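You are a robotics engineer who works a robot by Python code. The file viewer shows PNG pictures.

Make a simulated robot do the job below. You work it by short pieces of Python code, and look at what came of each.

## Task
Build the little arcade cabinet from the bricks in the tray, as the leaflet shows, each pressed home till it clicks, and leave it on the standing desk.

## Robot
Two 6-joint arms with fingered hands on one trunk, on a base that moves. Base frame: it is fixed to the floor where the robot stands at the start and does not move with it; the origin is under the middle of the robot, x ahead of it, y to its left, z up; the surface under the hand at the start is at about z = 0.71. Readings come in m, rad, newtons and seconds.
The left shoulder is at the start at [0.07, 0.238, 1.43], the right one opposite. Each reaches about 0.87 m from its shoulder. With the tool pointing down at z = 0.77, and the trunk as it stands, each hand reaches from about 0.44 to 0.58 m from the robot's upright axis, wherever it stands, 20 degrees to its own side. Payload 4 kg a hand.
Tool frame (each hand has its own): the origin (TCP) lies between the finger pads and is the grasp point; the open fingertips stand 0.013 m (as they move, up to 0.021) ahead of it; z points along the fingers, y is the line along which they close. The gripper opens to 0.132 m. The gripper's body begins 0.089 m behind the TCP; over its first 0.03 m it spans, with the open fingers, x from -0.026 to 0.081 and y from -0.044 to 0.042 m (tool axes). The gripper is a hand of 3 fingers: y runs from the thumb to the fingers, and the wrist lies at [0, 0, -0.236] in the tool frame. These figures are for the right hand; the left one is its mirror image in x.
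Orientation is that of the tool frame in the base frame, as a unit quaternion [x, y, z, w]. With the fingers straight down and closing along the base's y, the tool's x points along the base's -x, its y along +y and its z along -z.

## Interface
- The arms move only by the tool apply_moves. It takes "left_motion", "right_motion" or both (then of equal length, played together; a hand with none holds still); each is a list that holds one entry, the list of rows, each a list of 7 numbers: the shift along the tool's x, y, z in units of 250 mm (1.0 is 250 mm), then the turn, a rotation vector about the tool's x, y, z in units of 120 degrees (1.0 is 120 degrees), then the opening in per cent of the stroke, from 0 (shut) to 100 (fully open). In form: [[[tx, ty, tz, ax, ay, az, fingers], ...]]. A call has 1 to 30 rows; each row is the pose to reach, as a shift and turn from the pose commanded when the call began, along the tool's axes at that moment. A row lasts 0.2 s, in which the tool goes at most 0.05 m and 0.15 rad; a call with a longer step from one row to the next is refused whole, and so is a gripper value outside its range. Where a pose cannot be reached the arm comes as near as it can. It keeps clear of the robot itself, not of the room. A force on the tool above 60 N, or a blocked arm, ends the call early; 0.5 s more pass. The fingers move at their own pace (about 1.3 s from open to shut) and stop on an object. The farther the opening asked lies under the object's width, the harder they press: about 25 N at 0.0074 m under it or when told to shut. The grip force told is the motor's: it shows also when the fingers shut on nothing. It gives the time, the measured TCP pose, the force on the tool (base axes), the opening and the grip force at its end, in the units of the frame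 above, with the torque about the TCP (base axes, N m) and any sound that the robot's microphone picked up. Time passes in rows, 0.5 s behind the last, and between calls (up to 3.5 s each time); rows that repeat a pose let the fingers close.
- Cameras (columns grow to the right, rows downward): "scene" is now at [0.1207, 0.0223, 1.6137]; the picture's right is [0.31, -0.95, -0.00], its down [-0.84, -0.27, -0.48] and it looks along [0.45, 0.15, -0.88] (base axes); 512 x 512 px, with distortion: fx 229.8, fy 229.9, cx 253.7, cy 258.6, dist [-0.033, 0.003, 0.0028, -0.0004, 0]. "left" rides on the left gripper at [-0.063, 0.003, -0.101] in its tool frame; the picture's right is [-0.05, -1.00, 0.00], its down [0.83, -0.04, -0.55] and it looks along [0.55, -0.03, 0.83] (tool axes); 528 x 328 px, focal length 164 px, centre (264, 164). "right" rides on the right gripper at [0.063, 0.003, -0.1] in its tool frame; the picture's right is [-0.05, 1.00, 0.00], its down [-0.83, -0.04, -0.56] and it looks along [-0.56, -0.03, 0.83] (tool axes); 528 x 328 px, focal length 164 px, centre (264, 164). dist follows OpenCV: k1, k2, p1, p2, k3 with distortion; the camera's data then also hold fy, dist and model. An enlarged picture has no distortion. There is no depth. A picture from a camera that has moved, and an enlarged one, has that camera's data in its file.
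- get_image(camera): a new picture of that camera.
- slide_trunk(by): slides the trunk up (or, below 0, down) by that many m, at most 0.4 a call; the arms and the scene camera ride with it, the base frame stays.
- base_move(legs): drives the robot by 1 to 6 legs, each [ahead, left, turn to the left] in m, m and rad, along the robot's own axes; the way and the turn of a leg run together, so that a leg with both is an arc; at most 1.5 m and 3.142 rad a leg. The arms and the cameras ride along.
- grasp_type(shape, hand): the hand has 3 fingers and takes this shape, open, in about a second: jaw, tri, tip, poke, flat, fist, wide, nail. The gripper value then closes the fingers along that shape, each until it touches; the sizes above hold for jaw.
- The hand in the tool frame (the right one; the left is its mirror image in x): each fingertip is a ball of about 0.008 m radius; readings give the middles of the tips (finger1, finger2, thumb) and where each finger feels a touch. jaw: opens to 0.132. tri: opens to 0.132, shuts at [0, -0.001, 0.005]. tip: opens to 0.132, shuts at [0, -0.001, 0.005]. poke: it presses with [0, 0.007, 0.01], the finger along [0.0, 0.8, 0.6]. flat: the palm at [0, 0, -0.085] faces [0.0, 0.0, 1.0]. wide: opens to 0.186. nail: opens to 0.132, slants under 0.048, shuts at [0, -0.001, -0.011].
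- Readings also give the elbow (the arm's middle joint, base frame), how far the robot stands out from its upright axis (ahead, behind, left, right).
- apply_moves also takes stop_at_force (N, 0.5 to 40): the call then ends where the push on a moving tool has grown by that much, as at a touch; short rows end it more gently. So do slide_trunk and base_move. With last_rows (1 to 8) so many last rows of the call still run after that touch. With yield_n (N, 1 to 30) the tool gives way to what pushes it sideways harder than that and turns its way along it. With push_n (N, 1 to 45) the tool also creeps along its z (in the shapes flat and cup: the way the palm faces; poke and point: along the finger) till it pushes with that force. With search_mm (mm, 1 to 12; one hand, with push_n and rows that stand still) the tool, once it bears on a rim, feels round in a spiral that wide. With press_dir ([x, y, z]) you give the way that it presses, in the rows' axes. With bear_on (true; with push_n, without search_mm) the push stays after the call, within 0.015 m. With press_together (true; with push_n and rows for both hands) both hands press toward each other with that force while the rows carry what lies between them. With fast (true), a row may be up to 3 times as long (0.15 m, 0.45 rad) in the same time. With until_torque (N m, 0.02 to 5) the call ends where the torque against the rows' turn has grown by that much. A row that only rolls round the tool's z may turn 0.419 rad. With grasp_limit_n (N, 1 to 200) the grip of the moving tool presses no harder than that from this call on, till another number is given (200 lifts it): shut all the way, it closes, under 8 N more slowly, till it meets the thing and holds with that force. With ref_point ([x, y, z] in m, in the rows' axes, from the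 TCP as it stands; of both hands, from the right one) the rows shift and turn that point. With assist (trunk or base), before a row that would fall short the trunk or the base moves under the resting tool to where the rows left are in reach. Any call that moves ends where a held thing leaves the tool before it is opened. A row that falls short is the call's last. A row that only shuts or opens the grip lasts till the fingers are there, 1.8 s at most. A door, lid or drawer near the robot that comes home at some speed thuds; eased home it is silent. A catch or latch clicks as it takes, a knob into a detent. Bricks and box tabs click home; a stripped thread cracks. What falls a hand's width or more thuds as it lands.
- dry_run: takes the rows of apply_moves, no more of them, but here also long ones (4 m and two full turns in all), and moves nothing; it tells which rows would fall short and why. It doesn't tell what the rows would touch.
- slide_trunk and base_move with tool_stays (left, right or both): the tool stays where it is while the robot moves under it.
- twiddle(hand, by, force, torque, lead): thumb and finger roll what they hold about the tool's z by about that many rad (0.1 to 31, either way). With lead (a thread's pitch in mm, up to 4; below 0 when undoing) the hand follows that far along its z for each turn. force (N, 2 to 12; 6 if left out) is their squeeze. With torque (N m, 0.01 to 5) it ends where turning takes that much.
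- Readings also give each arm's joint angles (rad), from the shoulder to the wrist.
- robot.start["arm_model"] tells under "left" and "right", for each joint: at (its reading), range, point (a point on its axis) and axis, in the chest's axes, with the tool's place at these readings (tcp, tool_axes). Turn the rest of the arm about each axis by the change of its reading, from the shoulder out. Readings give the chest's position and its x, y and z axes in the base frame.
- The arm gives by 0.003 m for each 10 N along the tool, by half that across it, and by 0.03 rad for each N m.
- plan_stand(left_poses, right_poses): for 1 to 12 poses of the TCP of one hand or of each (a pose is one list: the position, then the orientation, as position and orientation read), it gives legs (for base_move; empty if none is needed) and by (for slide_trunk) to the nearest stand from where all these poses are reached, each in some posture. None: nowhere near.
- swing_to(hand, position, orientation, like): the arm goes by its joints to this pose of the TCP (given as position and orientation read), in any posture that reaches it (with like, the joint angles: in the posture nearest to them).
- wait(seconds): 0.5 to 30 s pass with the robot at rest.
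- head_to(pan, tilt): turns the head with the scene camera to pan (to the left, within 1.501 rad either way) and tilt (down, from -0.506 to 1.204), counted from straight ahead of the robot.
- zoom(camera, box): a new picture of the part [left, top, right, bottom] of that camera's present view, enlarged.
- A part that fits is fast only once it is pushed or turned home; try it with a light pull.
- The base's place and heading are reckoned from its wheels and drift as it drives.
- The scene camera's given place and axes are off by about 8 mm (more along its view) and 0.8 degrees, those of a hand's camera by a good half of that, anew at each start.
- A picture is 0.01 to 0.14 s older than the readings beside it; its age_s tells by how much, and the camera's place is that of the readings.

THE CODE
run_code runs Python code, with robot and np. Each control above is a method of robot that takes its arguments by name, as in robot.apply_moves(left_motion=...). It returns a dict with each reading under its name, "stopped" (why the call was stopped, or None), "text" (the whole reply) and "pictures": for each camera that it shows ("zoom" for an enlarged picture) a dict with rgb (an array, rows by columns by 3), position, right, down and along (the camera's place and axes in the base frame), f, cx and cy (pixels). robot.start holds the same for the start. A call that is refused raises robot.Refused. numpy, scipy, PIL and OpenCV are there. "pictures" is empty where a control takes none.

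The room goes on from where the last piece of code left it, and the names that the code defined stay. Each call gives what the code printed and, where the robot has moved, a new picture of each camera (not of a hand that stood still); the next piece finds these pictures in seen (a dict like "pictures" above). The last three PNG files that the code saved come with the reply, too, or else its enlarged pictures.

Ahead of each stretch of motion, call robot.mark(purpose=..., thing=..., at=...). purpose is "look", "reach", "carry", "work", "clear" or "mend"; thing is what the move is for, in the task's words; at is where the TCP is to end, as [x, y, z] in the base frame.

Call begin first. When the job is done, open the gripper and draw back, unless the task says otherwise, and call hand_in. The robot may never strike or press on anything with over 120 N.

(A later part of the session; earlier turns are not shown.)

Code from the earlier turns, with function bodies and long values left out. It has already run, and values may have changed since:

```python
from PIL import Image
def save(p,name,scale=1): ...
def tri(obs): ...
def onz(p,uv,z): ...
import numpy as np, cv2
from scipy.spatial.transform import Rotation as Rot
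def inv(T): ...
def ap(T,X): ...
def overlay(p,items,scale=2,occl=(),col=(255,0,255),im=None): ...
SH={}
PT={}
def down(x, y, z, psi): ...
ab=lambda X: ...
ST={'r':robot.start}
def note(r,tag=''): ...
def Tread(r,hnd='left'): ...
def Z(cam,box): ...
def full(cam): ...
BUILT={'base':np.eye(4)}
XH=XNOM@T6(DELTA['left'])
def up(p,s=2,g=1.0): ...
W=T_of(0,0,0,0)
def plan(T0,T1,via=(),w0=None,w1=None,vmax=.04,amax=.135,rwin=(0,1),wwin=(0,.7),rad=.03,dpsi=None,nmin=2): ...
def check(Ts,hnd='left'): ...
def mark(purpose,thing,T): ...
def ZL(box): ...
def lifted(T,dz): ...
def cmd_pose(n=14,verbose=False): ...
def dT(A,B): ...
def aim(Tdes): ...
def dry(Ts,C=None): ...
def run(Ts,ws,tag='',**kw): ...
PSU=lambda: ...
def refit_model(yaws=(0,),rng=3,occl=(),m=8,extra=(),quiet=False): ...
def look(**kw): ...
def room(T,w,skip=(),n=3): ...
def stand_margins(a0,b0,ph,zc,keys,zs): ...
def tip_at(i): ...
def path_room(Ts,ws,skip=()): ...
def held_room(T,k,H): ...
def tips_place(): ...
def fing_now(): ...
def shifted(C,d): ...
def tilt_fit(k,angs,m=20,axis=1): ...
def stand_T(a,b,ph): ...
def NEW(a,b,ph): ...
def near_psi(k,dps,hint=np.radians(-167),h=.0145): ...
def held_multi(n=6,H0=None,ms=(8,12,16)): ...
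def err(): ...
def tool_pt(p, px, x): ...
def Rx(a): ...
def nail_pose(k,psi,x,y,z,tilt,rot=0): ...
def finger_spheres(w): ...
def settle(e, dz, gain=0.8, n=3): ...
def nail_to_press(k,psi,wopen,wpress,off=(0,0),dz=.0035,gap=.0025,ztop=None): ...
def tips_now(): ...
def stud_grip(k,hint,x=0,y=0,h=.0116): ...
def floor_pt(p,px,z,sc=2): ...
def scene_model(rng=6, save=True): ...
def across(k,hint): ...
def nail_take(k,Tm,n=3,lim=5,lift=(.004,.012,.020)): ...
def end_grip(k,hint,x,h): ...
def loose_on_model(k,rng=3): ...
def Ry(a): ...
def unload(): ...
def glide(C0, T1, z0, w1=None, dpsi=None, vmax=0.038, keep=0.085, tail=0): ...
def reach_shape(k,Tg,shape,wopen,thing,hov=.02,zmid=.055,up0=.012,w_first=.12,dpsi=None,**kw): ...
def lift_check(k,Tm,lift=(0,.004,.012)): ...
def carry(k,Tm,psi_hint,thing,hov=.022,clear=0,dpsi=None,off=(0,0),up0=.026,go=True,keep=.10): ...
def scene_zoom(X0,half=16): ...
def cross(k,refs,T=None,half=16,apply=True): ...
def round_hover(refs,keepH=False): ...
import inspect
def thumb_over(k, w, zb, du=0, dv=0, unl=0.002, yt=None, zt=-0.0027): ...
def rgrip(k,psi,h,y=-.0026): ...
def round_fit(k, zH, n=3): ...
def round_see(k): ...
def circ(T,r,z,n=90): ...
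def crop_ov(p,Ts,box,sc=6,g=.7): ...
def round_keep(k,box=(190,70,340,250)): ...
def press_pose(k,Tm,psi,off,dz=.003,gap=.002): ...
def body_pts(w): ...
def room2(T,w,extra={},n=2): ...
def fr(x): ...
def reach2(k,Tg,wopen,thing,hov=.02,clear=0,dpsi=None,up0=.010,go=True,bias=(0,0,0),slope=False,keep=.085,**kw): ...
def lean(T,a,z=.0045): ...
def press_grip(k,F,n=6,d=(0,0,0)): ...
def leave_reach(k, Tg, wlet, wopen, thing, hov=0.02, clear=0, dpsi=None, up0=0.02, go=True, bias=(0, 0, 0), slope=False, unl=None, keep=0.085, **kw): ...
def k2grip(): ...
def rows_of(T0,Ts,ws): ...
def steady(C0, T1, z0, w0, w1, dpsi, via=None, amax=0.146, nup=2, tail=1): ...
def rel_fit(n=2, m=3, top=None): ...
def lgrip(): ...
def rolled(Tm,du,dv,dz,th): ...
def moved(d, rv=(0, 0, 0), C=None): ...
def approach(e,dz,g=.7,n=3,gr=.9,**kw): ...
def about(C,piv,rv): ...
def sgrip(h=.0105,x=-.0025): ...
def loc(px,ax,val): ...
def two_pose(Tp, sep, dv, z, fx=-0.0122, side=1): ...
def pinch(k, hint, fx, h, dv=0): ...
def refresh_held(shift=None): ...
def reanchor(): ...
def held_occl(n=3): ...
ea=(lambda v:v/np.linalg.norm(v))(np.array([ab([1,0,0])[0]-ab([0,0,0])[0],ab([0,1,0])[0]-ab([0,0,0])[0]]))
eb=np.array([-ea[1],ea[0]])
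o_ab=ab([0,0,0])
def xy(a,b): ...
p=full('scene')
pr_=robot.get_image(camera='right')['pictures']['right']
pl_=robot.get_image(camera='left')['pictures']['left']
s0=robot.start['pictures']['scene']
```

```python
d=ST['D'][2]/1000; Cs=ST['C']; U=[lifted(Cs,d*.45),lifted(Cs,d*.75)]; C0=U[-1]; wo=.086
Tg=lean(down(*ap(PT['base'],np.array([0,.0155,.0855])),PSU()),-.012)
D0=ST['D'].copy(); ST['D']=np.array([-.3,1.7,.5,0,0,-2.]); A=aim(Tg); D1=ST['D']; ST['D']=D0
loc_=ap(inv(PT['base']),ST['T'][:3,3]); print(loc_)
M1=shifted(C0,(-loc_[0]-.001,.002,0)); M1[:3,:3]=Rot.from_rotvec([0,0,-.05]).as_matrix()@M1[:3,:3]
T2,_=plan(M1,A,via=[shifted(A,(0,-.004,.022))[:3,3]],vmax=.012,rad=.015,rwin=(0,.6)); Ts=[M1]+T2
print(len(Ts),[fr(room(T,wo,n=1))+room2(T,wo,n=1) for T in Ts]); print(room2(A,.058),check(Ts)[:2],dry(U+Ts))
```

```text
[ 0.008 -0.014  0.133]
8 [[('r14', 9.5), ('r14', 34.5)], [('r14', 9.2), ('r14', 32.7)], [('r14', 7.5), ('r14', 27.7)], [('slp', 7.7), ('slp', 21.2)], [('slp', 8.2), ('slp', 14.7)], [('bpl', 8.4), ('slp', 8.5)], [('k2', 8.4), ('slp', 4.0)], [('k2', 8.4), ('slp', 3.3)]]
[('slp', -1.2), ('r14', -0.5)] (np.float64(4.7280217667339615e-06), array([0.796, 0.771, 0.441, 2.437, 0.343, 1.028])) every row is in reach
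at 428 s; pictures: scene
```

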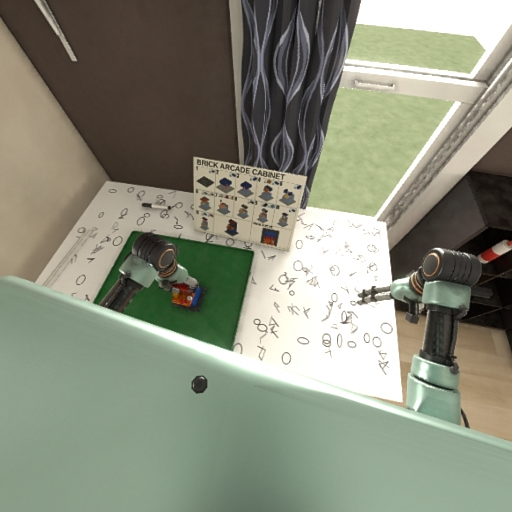

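```python
def tp_(px,x):
    d=XH[:3,:3]@np.array([(px[0]/2-264)/164,(px[1]/2-164)/164,1]); o=XH[:3,3]; return ((o+d*(x-o[0])/d[0])*1000).round(0)
print('thumb: distal knuckle',tp_((642,327),-.009),'middle knuckle',tp_((745,397),-.012),'inner edge of upper link',[tp_(q,-.004) for q in ((682,430),(668,500),(655,560))],'root',tp_((735,600),-.014))
print('finger: distal knuckle',tp_((343,283),-.021),'middle knuckle',tp_((258,345),-.022),'inner edge',[tp_(q,-.015) for q in ((328,380),(342,450),(352,520))],'root',tp_((270,590),-.024))
```

```text
thumb: distal knuckle [ -9. -38. -16.] middle knuckle [-12. -52. -49.] inner edge of upper link [array([ -4., -38., -53.]), array([ -4., -28., -70.]), array([ -4., -22., -80.])] root [-14. -27. -88.]
finger: distal knuckle [-21.  53. -18.] middle knuckle [-22.  55. -49.] inner edge [array([-15.,  42., -52.]), array([-15.,  31., -68.]), array([-15.,  24., -80.])] root [-24.  25. -91.]
at 428 s; pictures: none, as the robot has not moved
```

```python
mark('clear','red 1x4 brick',C0); r=run(U+[C0,C0],[ST['w'],ST['w'],.058,wo],'let go',quiet=True); ST['held']=None
ST['thing']='arcade cabinet'; f=look(log=False); refit_model(yaws=(0,-2,2),rng=5,m=8); f=look(log=False); reanchor(); ST['Tm']=BUILT['r14']; tips_place()
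pb=ST['pb']; Image.fromarray(overlay(pb,[(SH[q],PT['base']@Tq) for q,Tq in BUILT.items()],im=up(pb,2,.75))).save('a.png')
```

```text
look: n 699 inl 0.65 tool [0.467 0.046 0.845] vs plan mm [-1.22  1.37  1.16] mrad [-2.3  0.2 -0.4] vs read [-1.3  1.9  0.3]
model moved mm [0.   0.01 0.  ] deg -0.01 inl 0.56
   actual - commanded [-1.2  1.4  1.2 -2.3  0.2 -0.4]
model moved mm [ 0.01 -0.    0.  ] deg 0.01 inl 0.56
look: n 702 inl 0.66 tool [0.467 0.046 0.845] vs plan mm [ 0.01  0.01 -0.01] mrad [0.1 0.  0. ] vs read [-1.3  1.9  0.3]
model moved mm [0.01 0.01 0.  ] deg 0.00 inl 0.56
   actual - commanded [-1.2  1.4  1.2 -2.3  0.3 -0.3]
D [-1.8  0.1  1.2 -2.3  0.2  4.6] model [ 0.473 -0.097] -74.44048674945893
tips from the place [[-46.6, -4.1, 13.5], [-41.5, -27.7, 13.4], [58.2, 1.3, 12.2]]
at 430 s; pictures: scene, left, a.png
```

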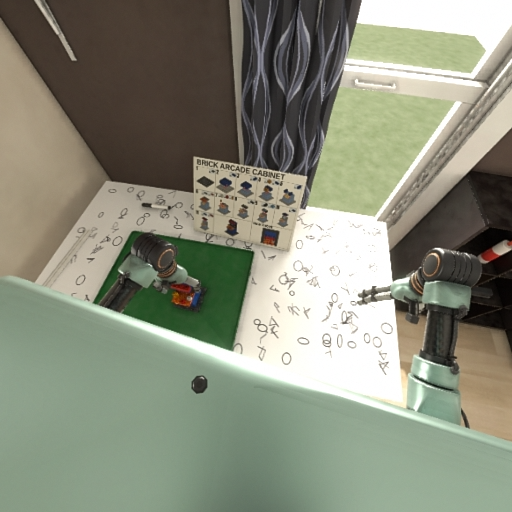

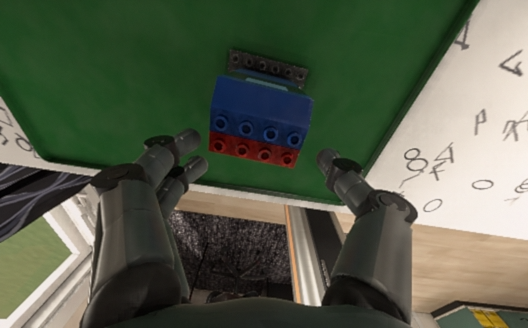

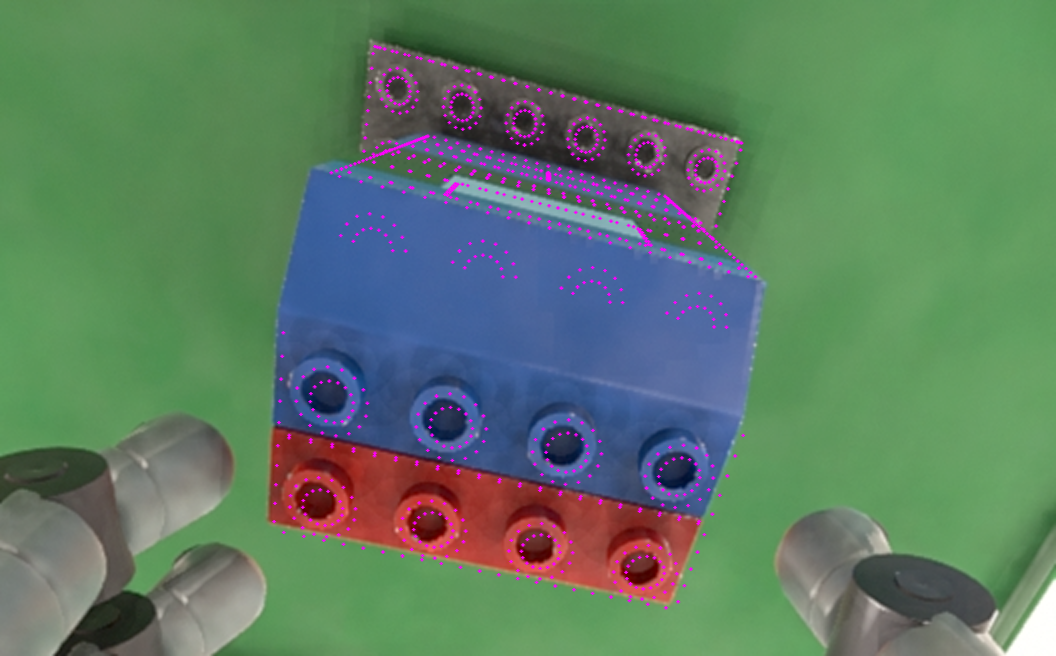

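```python
Tg=lean(down(*ap(PT['base'],np.array([0,.0155,.0852])),PSU()),-.012); ST['D'][2]=.5; ST['D'][3:]*=.5; A=aim(Tg); C0=ST['C']
loc_=ap(inv(PT['base']),ST['T'][:3,3])
Ts,ws=plan(C0,A,via=[shifted(C0,(-loc_[0],.003,0))[:3,3],shifted(A,(0,-.003,.020))[:3,3]],w1=.078,wwin=(.6,1),vmax=.014,rad=.012,rwin=(.05,.6))
print(len(Ts),min(path_room([C0]+Ts,[ST['w']]+ws),key=lambda a:a[1]))
mark('reach','arcade cabinet',Tg); r=run(Ts,ws,'reach cabinet'); f=look(log=False)
print('tips in the model frame',(ap(inv(PT['base'])@ST['T'],np.array(r['left_fingertips']))*1000).round(1).tolist())
Image.fromarray(overlay(f,[(SH[q],PT['base']@Tq) for q,Tq in BUILT.items()],im=up(f,2,.75))).save('a.png')
```

```text
6 ('k2', 4.6)
time: 431.8 | position: [0.5038, 0.0555, 0.801] | orientation: [-0.132, 0.991, 0.007, -0.002] | ft_force: [-0.2, -0.2, 0.3] | wrist_torque: [0.0, -0.02, -0.01] | gripper_width: 0.0752 | grasp_force: 0.0 | fingertips: [[-0.0122, 0.0449, 0.0042], [0.0117, 0.0446, 0.0047], [-0.0006, -0.0464, 0.0039]] | joint angles: [-0.255, 0.368, 0.0, 1.874, 0.344, -1.6, 1.742] | left joints allow a turn about the tool's z of: [4.712, -1.222] | stops so far: 1, the hardest at 63 N
look: n 644 inl 0.70 tool [0.496 0.06  0.799] vs plan mm [-0.46  0.68  1.54] mrad [-0.7  3.   1.7] vs read [-1.1  0.2  0.4]
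model moved mm [-0.02 -0.05  0.  ] deg -0.01 inl 0.52
   actual - commanded [-0.5  0.7  1.5 -0.7  3.   1.7]
tips in the model frame [[-45.1, 29.1, 82.6], [-44.8, 5.2, 82.2], [46.2, 17.5, 81.7]]
at 432 s; pictures: scene, left, a.png
```

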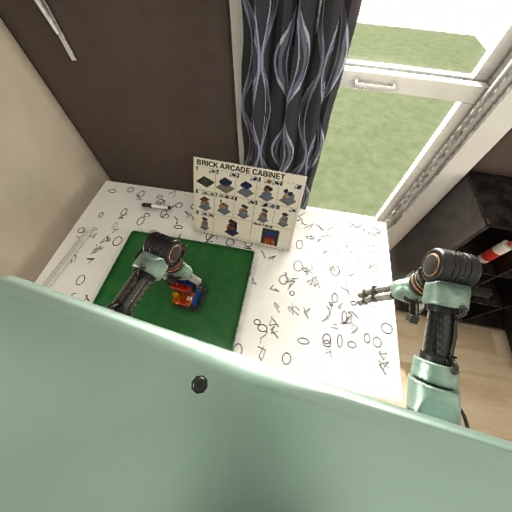

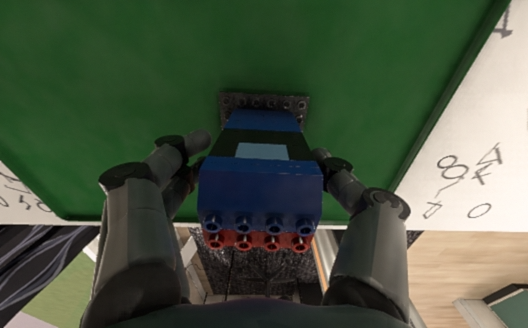

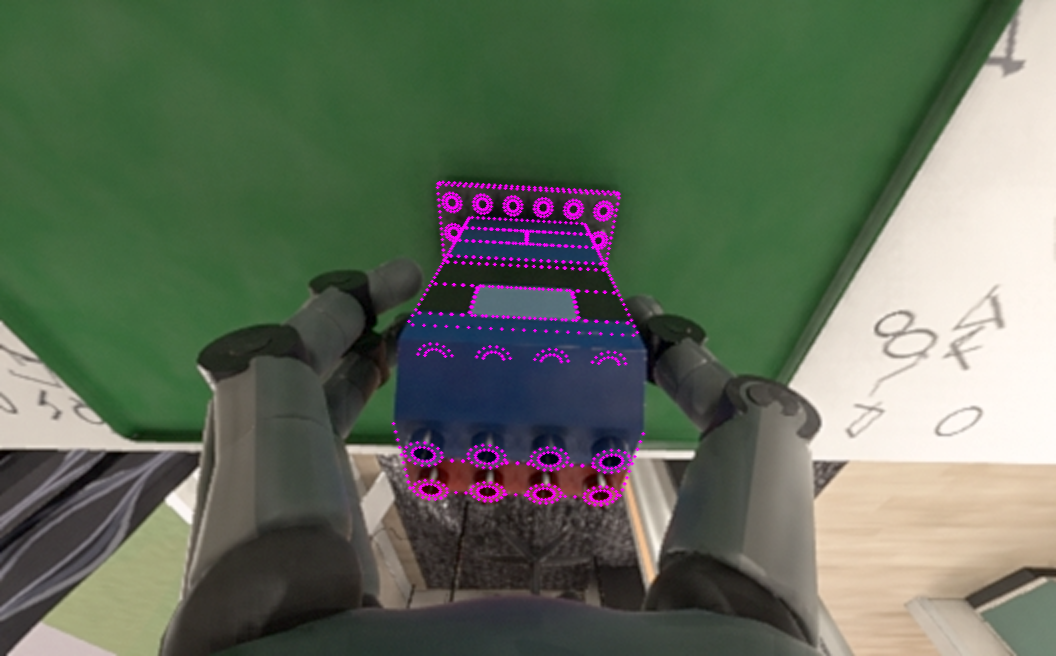

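```python
C1=shifted(ST['C'],(0,-.0009,-.0012)); r=run([C1,C1,C1],[.072,.044,.044],'shut cabinet')
dest=np.r_[xy(.58,-.405),.795]
if r['left_grasp_force']>18 and .054<r['left_gripper_width']<.064:
    ST['Hm']=inv(shifted(ST['T'],(0,-.001,-.0012)))@PT['base']
    mark('carry','arcade cabinet',down(*dest,0)); r=run([lifted(C1,z) for z in (.002,.007,.015,.024,.030,.030)],[.044]*6,'lift cabinet')
    f=full('left'); Image.fromarray(up(f,2,.75)).save('a.png'); s=scene_zoom(PT['base'][:3,3]+[0,0,.09],26); Image.fromarray(up(s,2,.75)).save('s.png')
```

```text
time: 433.2 | position: [0.503, 0.056, 0.8] | orientation: [-0.132, 0.991, 0.007, -0.001] | ft_force: [-0.1, -1.4, -0.3] | mean force: [-0.19, -0.04, -0.08] | wrist_torque: [0.02, -0.02, 0.0] | gripper_width: 0.0574 | grasp_force: 25.1 | fingertips: [[-0.0116, 0.0369, 0.0054], [0.0121, 0.0366, 0.0052], [-0.0002, -0.0375, 0.0037]] | touch: [[-0.0119, 0.0318, 0.0048], [0.0114, 0.0319, 0.0042], [0.0004, -0.0325, 0.0039]] | joint angles: [-0.26, 0.37, 0.0, 1.874, 0.342, -1.595, 1.744] | left joints allow a turn about the tool's z of: [4.712, -1.222] | stops so far: 1, the hardest at 63 N
time: 434.6 | position: [0.504, 0.0568, 0.8294] | orientation: [-0.132, 0.991, 0.007, -0.001] | ft_force: [-0.7, 0.6, -2.1] | wrist_torque: [0.01, 0.0, -0.01] | gripper_width: 0.0574 | grasp_force: 24.6 | fingertips: [[-0.0116, 0.0369, 0.0054], [0.0121, 0.0366, 0.0052], [-0.0002, -0.0375, 0.0037]] | touch: [[-0.0122, 0.0319, 0.0045], [0.0116, 0.0328, 0.0049], [0.0002, -0.0314, 0.0039]] | joint angles: [-0.262, 0.415, 0.0, 1.96, 0.387, -1.67, 1.787] | left joints allow a turn about the tool's z of: [4.712, -1.222] | stops so far: 1, the hardest at 63 N
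at 435 s; pictures: scene, left, a.png, s.png
```

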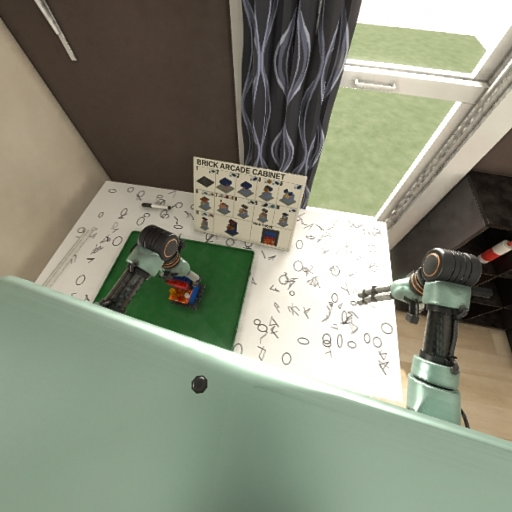

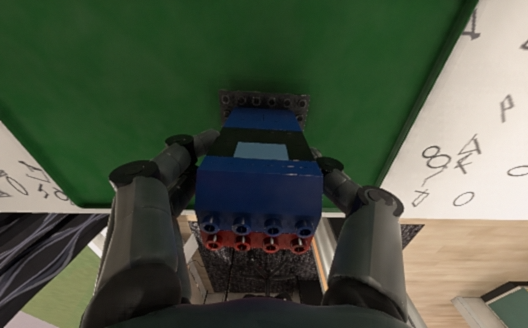

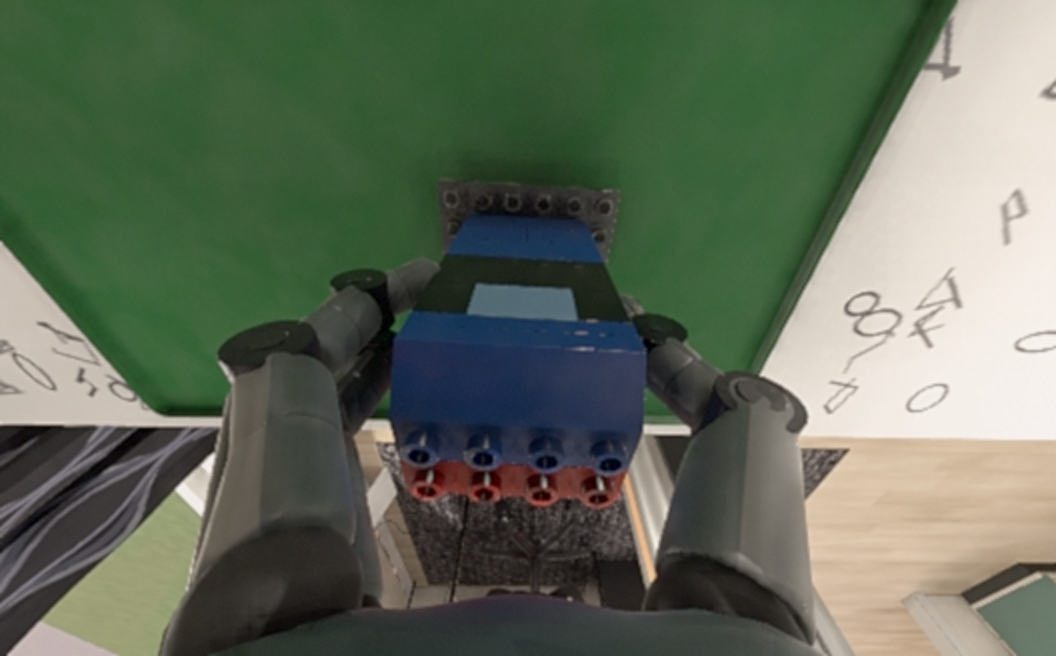

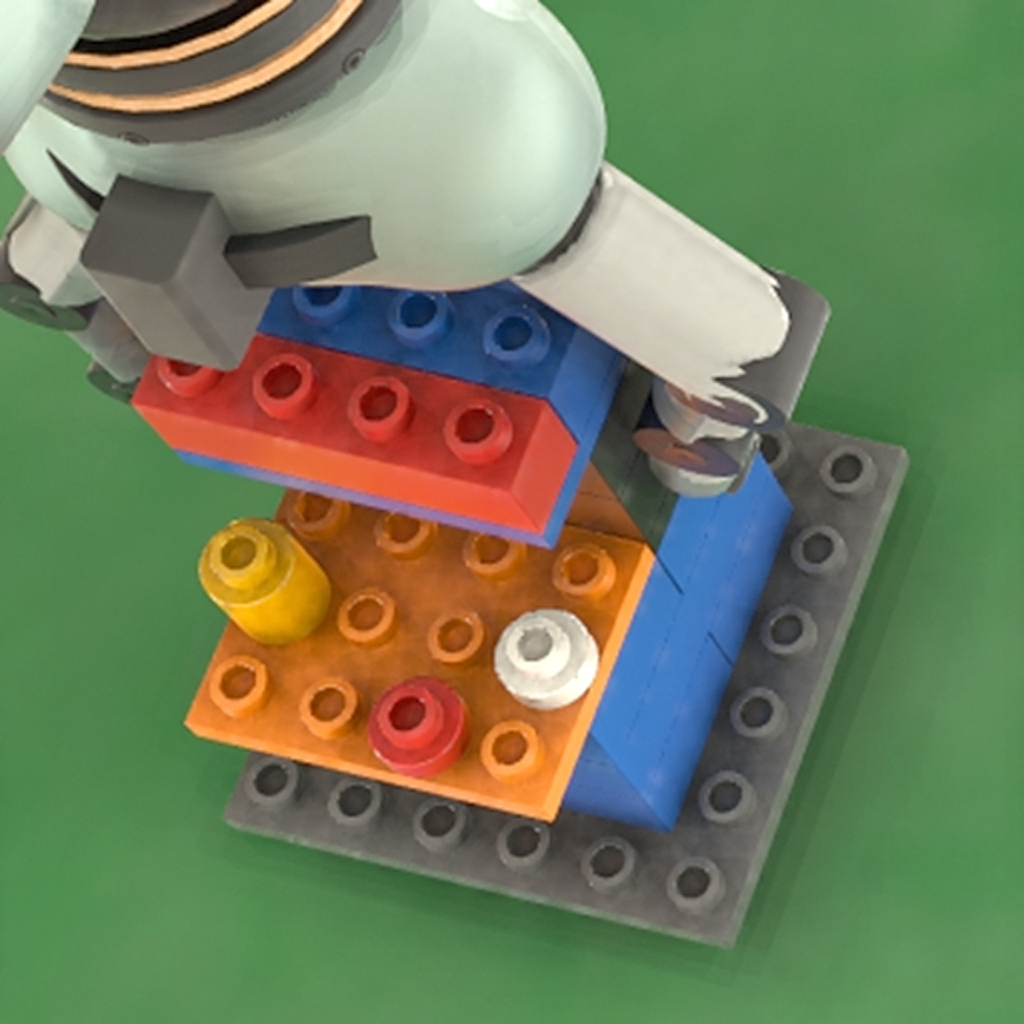

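```python
bx=np.array(ST['r']['robot x, y, heading']); print(bx)
def az_off(pic,px):
    R=np.c_[pic['right'],pic['down'],pic['along']]; d=R@np.array([(px[0]/2-pic['cx'])/pic['f'],(px[1]/2-pic['cy'])/pic['f'],1]); o=np.array(pic['position']); n=d[:2]/np.linalg.norm(d[:2]); v=bx[:2]-o[:2]
    t=(v@n)/np.linalg.norm(d[:2]); return round(float(n[0]*v[1]-n[1]*v[0]),3),round(float(o[2]+t*d[2]),2)
for px in [(570,412),(590,590),(612,420),(640,580),(668,430)]: print(px,az_off(pl_,px))
f=full('left')
for px in [(618,445),(645,570),(655,440),(685,445),(805,450)]: print(px,az_off(f,px))
z=ZL([280,205,420,292]); Image.fromarray(up(z,2,.7)).save('a.png')
```

```text
[ 0.239 -0.336  0.198]
(570, 412) (0.152, 0.51)
(590, 590) (0.151, 0.79)
(612, 420) (0.077, 0.52)
(640, 580) (0.091, 0.77)
(668, 430) (-0.009, 0.57)
(618, 445) (0.146, 0.57)
(645, 570) (0.151, 0.76)
(655, 440) (0.084, 0.57)
(685, 445) (0.042, 0.59)
(805, 450) (-0.096, 0.66)
at 435 s; pictures: a.png
```

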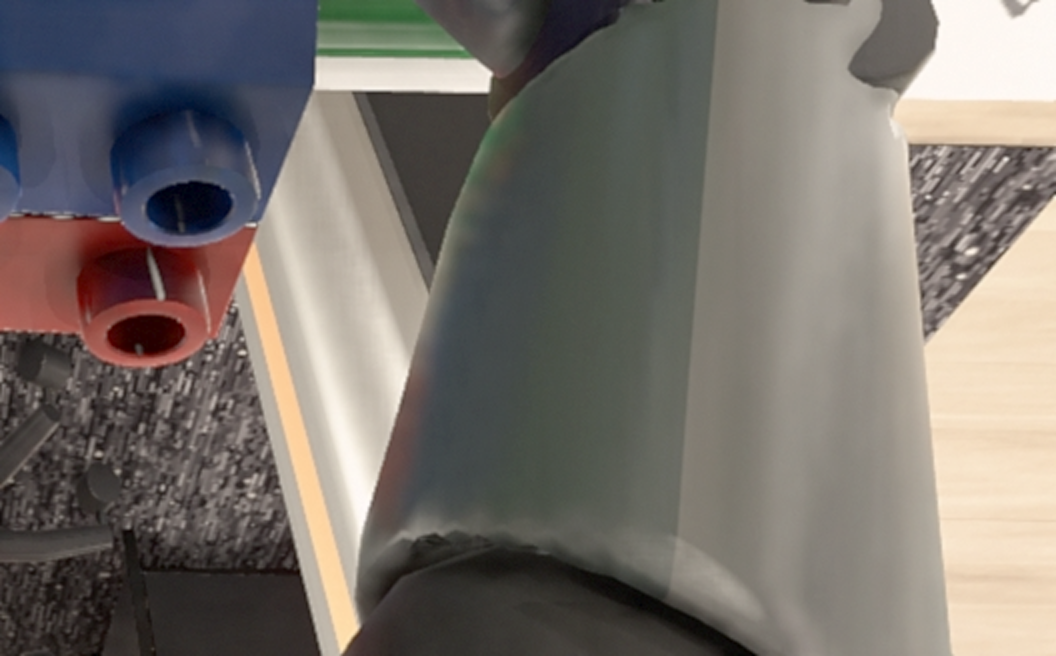

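```python
mark('carry','arcade cabinet',down(*xy(.60,-.425),.797,0))
r=note(robot.base_move(legs=[[0,0,-.728]]),'turn'); print(r['text']); print(r['stopped'])
s=full('scene'); save(s,'s.png',2)
```

```text
time: 436.8
left_position: [0.6952, -0.2103, 0.8285]
left_orientation: [0.216, 0.976, 0.006, 0.001]
left_ft_force: [0.3, -0.3, -0.7]
left_wrist_torque: [0.0, -0.04, -0.01]
left_gripper_width: 0.0575
left_grasp_force: 25.2
left_shape: tip
left_fingertips: [[-0.0116, 0.0369, 0.0054], [0.0121, 0.0366, 0.0052], [0.0, -0.0364, 0.0038]]
left_touch: [[-0.0124, 0.032, 0.0056], [0.0123, 0.0326, 0.0051], [0.0003, -0.0321, 0.0037]]
left_joint angles: [-0.26, 0.414, 0.0, 1.958, 0.386, -1.67, 1.787]
left_elbow: [0.4332, -0.0274, 1.0642]
right_position: [0.4706, -0.7853, 0.9017]
right_orientation: [0.248, 0.969, 0.001, -0.001]
right_ft_force: [0.5, -0.7, -0.4]
right_wrist_torque: [0.04, 0.02, 0.03]
right_gripper_width: 0.1319
right_grasp_force: 0.0
right_shape: jaw
right_fingertips: [[0.0126, 0.0741, 0.005], [-0.0122, 0.0743, 0.0049], [0.0, -0.0741, 0.0038]]
right_joint angles: [0.052, 0.182, 0.0, 1.934, 0.199, -1.979, -1.501]
right_elbow: [0.1994, -0.6541, 1.0406]
trunk travel left (down, up): [-0.8, 0.14]
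robot x, y, heading: [0.2373, -0.3384, -0.499]
stands out: [0.459, 0.258, 0.433, 0.366]
chest position: [0.2395, -0.3403, 1.3551]
chest axes: [[0.8775, -0.4796, -0.0016], [0.4796, 0.8775, 0.0], [0.0014, -0.0008, 1.0]]
head pan, tilt: [0.316, 1.072]
stops so far: 1, the hardest at 63 N
None
at 437 s; pictures: scene, right, left, s.png
```

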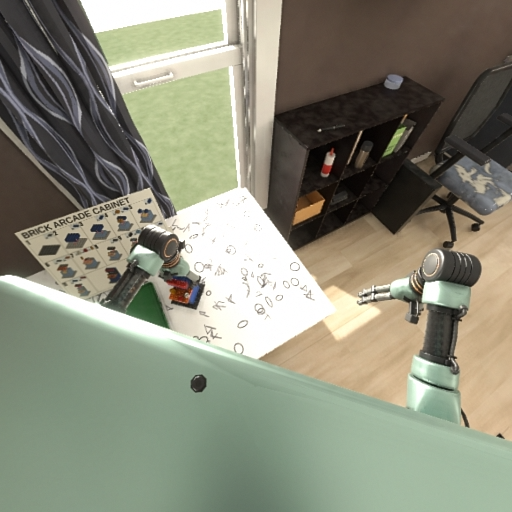

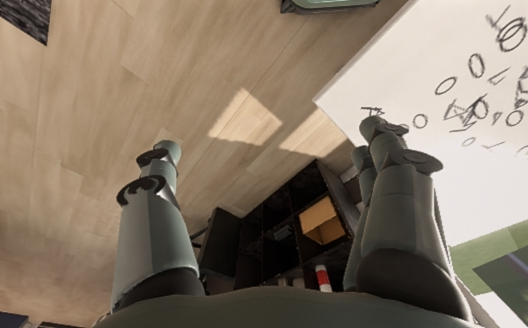

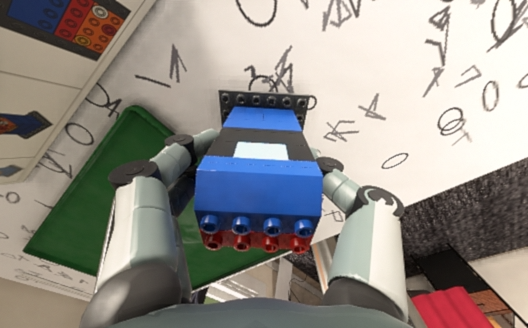

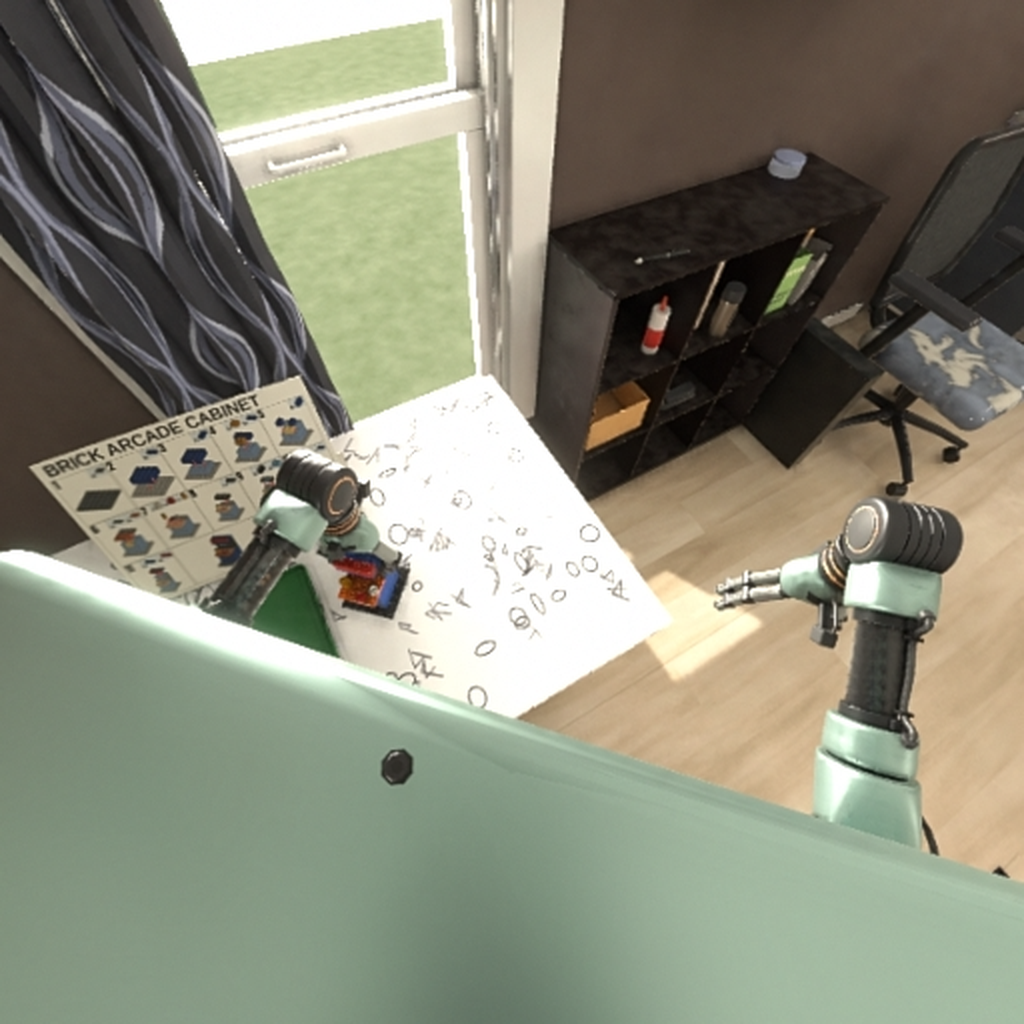

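```python
Cold=ST['C'].copy(); ST['C']=cmd_pose(); ST['T']=W@Tread(ST['r']); print(ST['C'].round(4),dT(ST['T'],ST['C']).round(1),Cold[2].round(4))
Tb=ST['T']@ST['Hm']; print('cabinet',ab(Tb[:3,3]),Tb[2,3],'corners',[ab(ap(Tb,np.array([x,y,0]))).round(3).tolist() for x in (-.048,.048) for y in (-.048,.048)])
print('rim',ab(onz(s,np.array([305/2,566/2]),.7215)),ab(onz(s,np.array([341/2,657/2]),.7215)))
print('plate corners seen',[ab(onz(s,np.array(q)/2,Tb[2,3]+.0064)).round(3).tolist() for q in [(343,603),(392,617),(410,565)]])
z=Z('scene',[145,255,225,335]); save(z,'s.png',2)
```

```text
[[-0.908  0.418  0.007  0.69 ]
 [ 0.418  0.908  0.015 -0.204]
 [ 0.     0.017 -1.     0.826]
 [ 0.     0.     0.     1.   ]] [-0.4 -0.8 -0.5 -3.9  2.2  1.9] [-0.     0.013 -1.     0.826]
cabinet [ 0.581 -0.399] 0.7436162196521274 corners [[0.578, -0.331], [0.649, -0.396], [0.513, -0.401], [0.584, -0.466]]
rim [ 0.698 -0.291] [ 0.504 -0.295]
plate corners seen [[0.581, -0.334], [0.516, -0.4], [0.59, -0.465]]
at 437 s; pictures: scene, s.png
```

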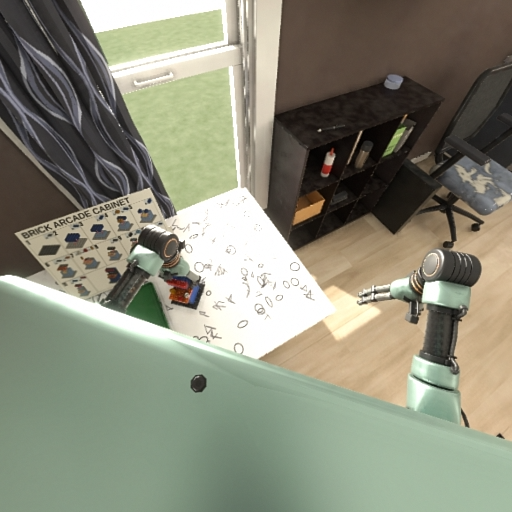

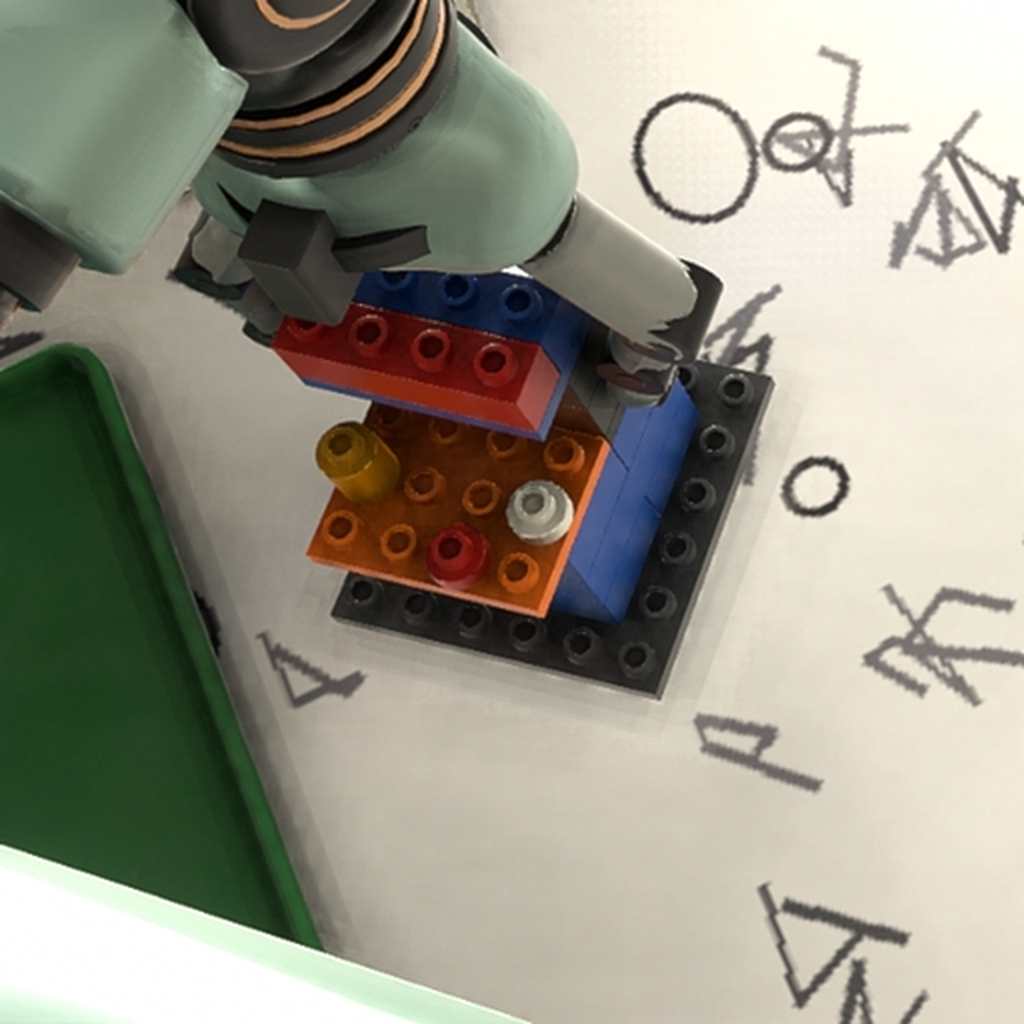

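```python
C0=ST['C']; mark('carry','arcade cabinet',lifted(ST['T'],-.033))
zs=[.004,.009,.014,.019,.024,.028,.0305,.0325,.0345,.0365,.0385]
r=run([lifted(C0,-z_) for z_ in zs],[.044]*len(zs),'set cabinet',stop_at_force=3); print(r['stopped'])
z=Z('scene',[145,255,225,335]); save(z,'s.png',2)
```

```text
time: 439.6 | position: [0.6954, -0.2109, 0.7947] | orientation: [0.216, 0.976, 0.007, 0.002] | ft_force: [0.0, 0.0, 0.5] | wrist_torque: [0.03, -0.04, 0.01] | gripper_width: 0.0575 | grasp_force: 25.1 | fingertips: [[-0.0116, 0.0369, 0.0054], [0.0121, 0.0366, 0.0052], [0.0, -0.0364, 0.0038]] | touch: [[-0.0123, 0.0318, 0.0043], [0.0113, 0.0321, 0.0052], [0.0007, -0.0314, 0.0039]] | joint angles: [-0.253, 0.354, 0.0, 1.855, 0.326, -1.587, 1.733] | left joints allow a turn about the tool's z of: [4.712, -1.222] | stops so far: 1, the hardest at 63 N | stopped in row 11 (left hand): the force on the tool changed by as much as was asked; the commanded pose now lies on the row's line, as far along as the tool got
stopped in row 11 (left hand): the force on the tool changed by as much as was asked; the commanded pose now lies on the row's line, as far along as the tool got
at 440 s; pictures: scene, left, s.png
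```

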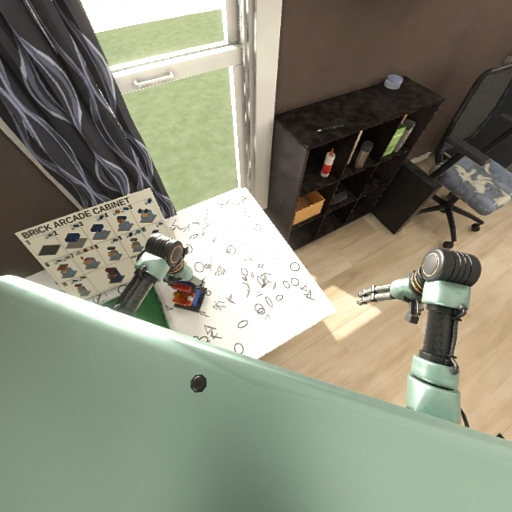

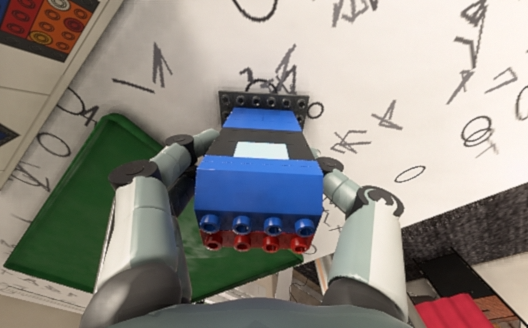

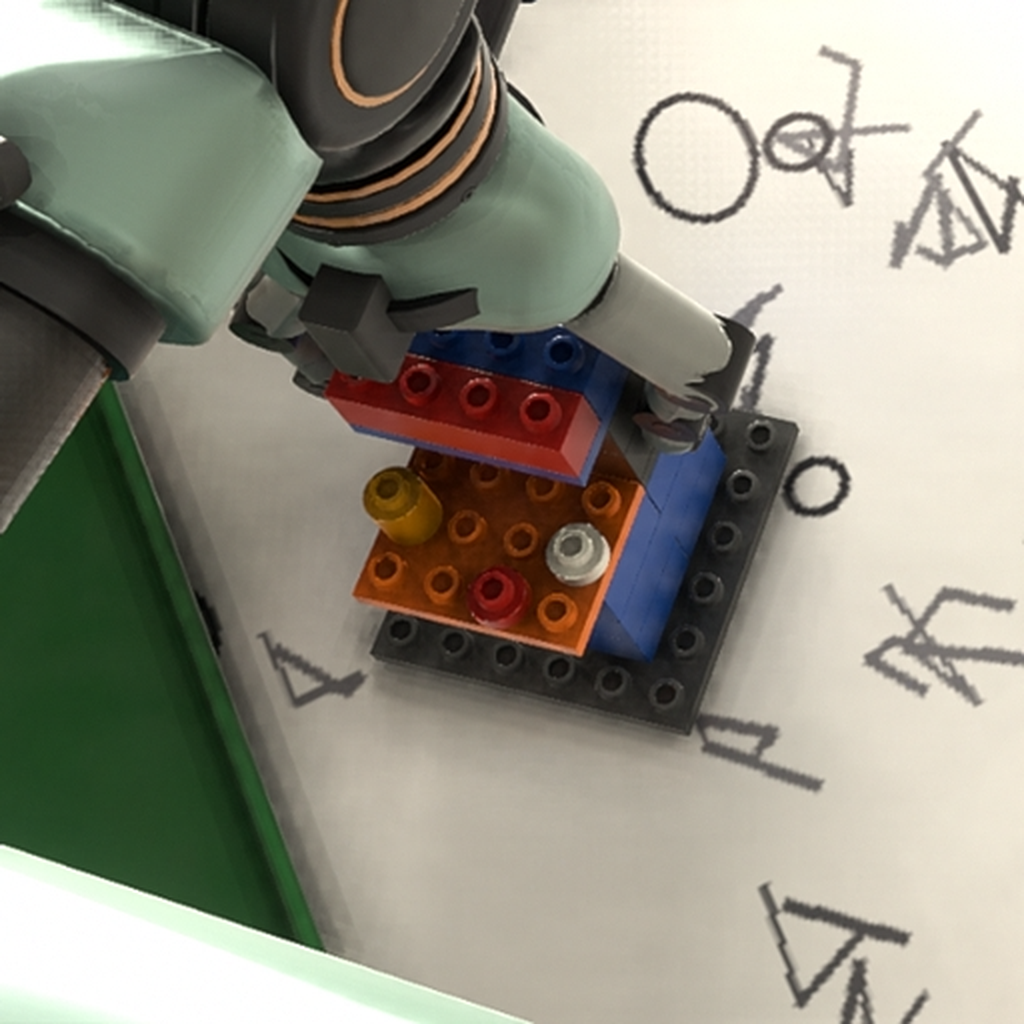

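```python
C0=ST['C']; print(ab(C0[:3,3]),C0[2,3]); best=None
for a,b,z_ in [(.50,-.28,.885),(.54,-.26,.885),(.58,-.25,.89),(.46,-.36,.885),(.56,-.24,.90)]:
    T1=C0.copy(); T1[:3,3]=[*xy(a,b),z_]
    Ts,ws=plan(C0,T1,via=[lifted(C0,.072)[:3,3],lifted(C0,.09)[:3,3]],w0=.10,w1=.10,vmax=.03,rad=.02)
    print(a,b,z_,len(Ts),check(Ts)[1].round(2),dry(Ts)[:140])
```

```text
[ 0.593 -0.409] 0.7918250462860053
0.5 -0.28 0.885 11 [0.   0.76 0.11 2.16 0.23 0.08] left hand would fall short: row 10, 11 (row 10: the arm can't take that pose from this posture; short by 0.017 m and 0.0 rad; the last pose 
0.54 -0.26 0.885 11 [0.17 0.76 0.17 1.87 0.23 0.48] left hand would fall short: row 9, 10, 11 (row 9: the arm can't take that pose from this posture; short by 0.027 m and 0.0 rad; the last pos
0.58 -0.25 0.89 11 [0.14 0.76 0.26 1.74 0.23 0.42] left hand would fall short: row 8, 9, 10, 11 (row 8: the arm can't take that pose from this posture; short by 0.013 m and 0.0 rad; the last 
0.46 -0.36 0.885 11 [0.49 0.7  0.07 2.39 0.21 1.07] every row is in reach
0.56 -0.24 0.9 12 [0.13 0.76 0.18 1.75 0.25 0.46] left hand would fall short: row 8, 9, 10, 11, 12 (row 8: the arm can't take that pose from this posture; short by 0.005 m and 0.0 rad; the l
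at 440 s; pictures: scene
```

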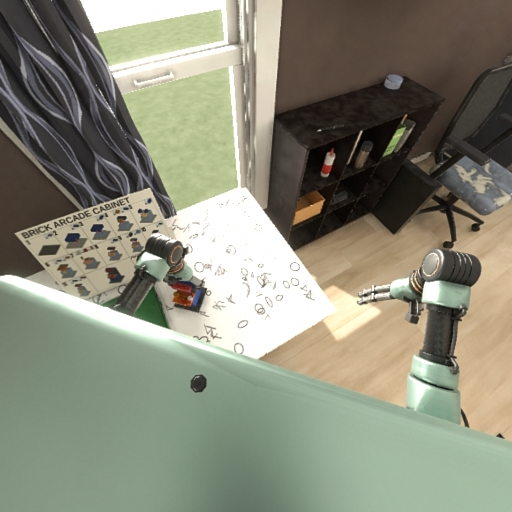

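```python
Ts=[C0,C0]+[lifted(C0,z_) for z_ in (.006,.022,.045,.066,.078)]; ws=[.066,.095]+[.11]*5
print(dry(Ts)); mark('clear','arcade cabinet',lifted(C0,.198))
r=run(Ts,ws,'let go'); ST['held']=None
if not r['stopped']:
    r=note(robot.slide_trunk(by=.12),'up'); print(r['left_position'],r['left_gripper_width'],r['stopped'],[l for l in r['text'].split('\n') if 'heard' in l])
s=full('scene'); z=Z('scene',[150,265,230,345]); save(z,'s.png',2)
f=full('left'); a=ZL([195,45,335,132]); Image.fromarray(up(a,2,.8)).save('a.png')
```

```text
every row is in reach
time: 442.6 | position: [0.697, -0.2107, 0.8706] | orientation: [0.216, 0.976, 0.006, 0.002] | ft_force: [0.4, -0.5, -0.3] | wrist_torque: [0.02, -0.01, -0.01] | gripper_width: 0.1073 | grasp_force: 0.1 | fingertips: [[-0.012, 0.0622, 0.005], [0.0118, 0.0631, 0.0049], [-0.0002, -0.0633, 0.0038]] | joint angles: [-0.248, 0.485, 0.0, 2.072, 0.464, -1.772, 1.862] | left joints allow a turn about the tool's z of: [4.712, -1.047] | stops so far: 1, the hardest at 63 N
[0.6968, -0.2104, 0.9895] 0.1073 None []
at 445 s; pictures: scene, right, left, s.png, a.png
```

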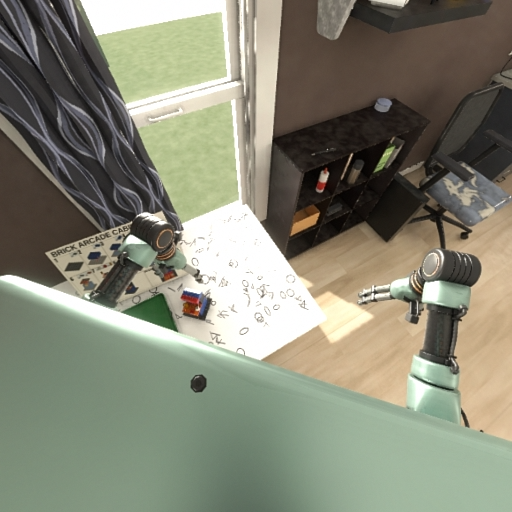

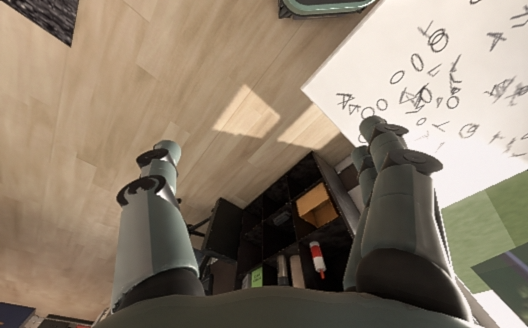

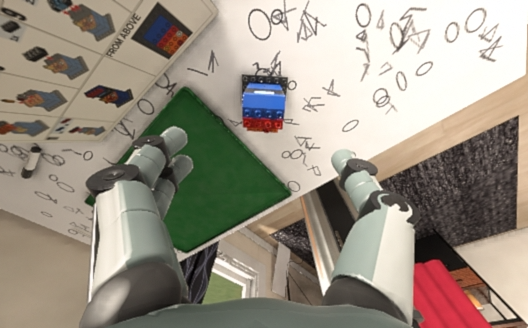

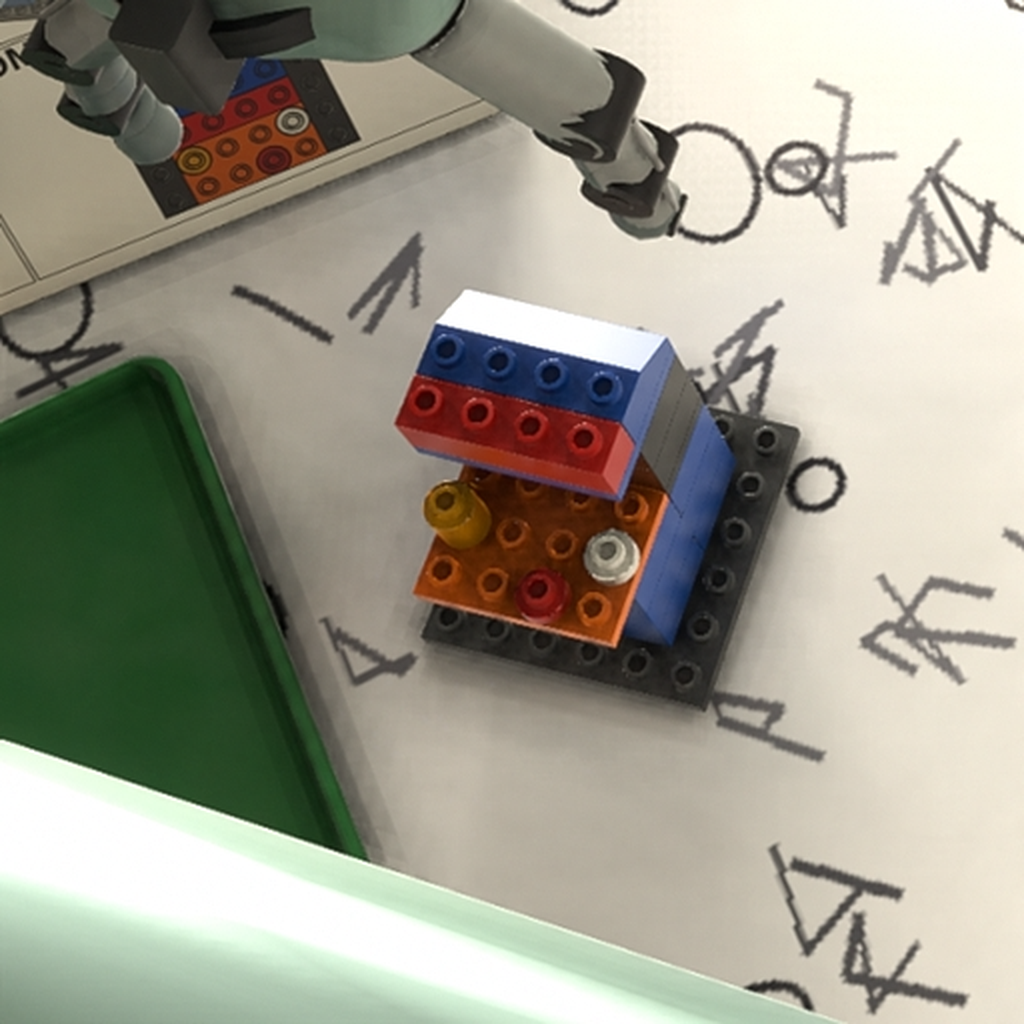

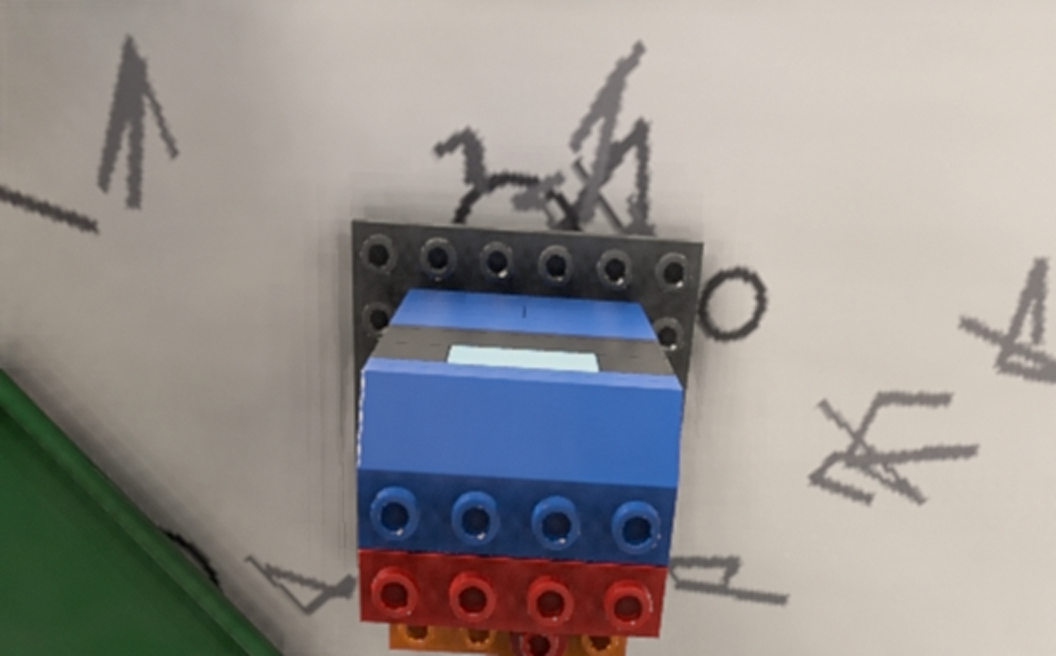

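Request:
hand_in()

```text
Handed in.
```

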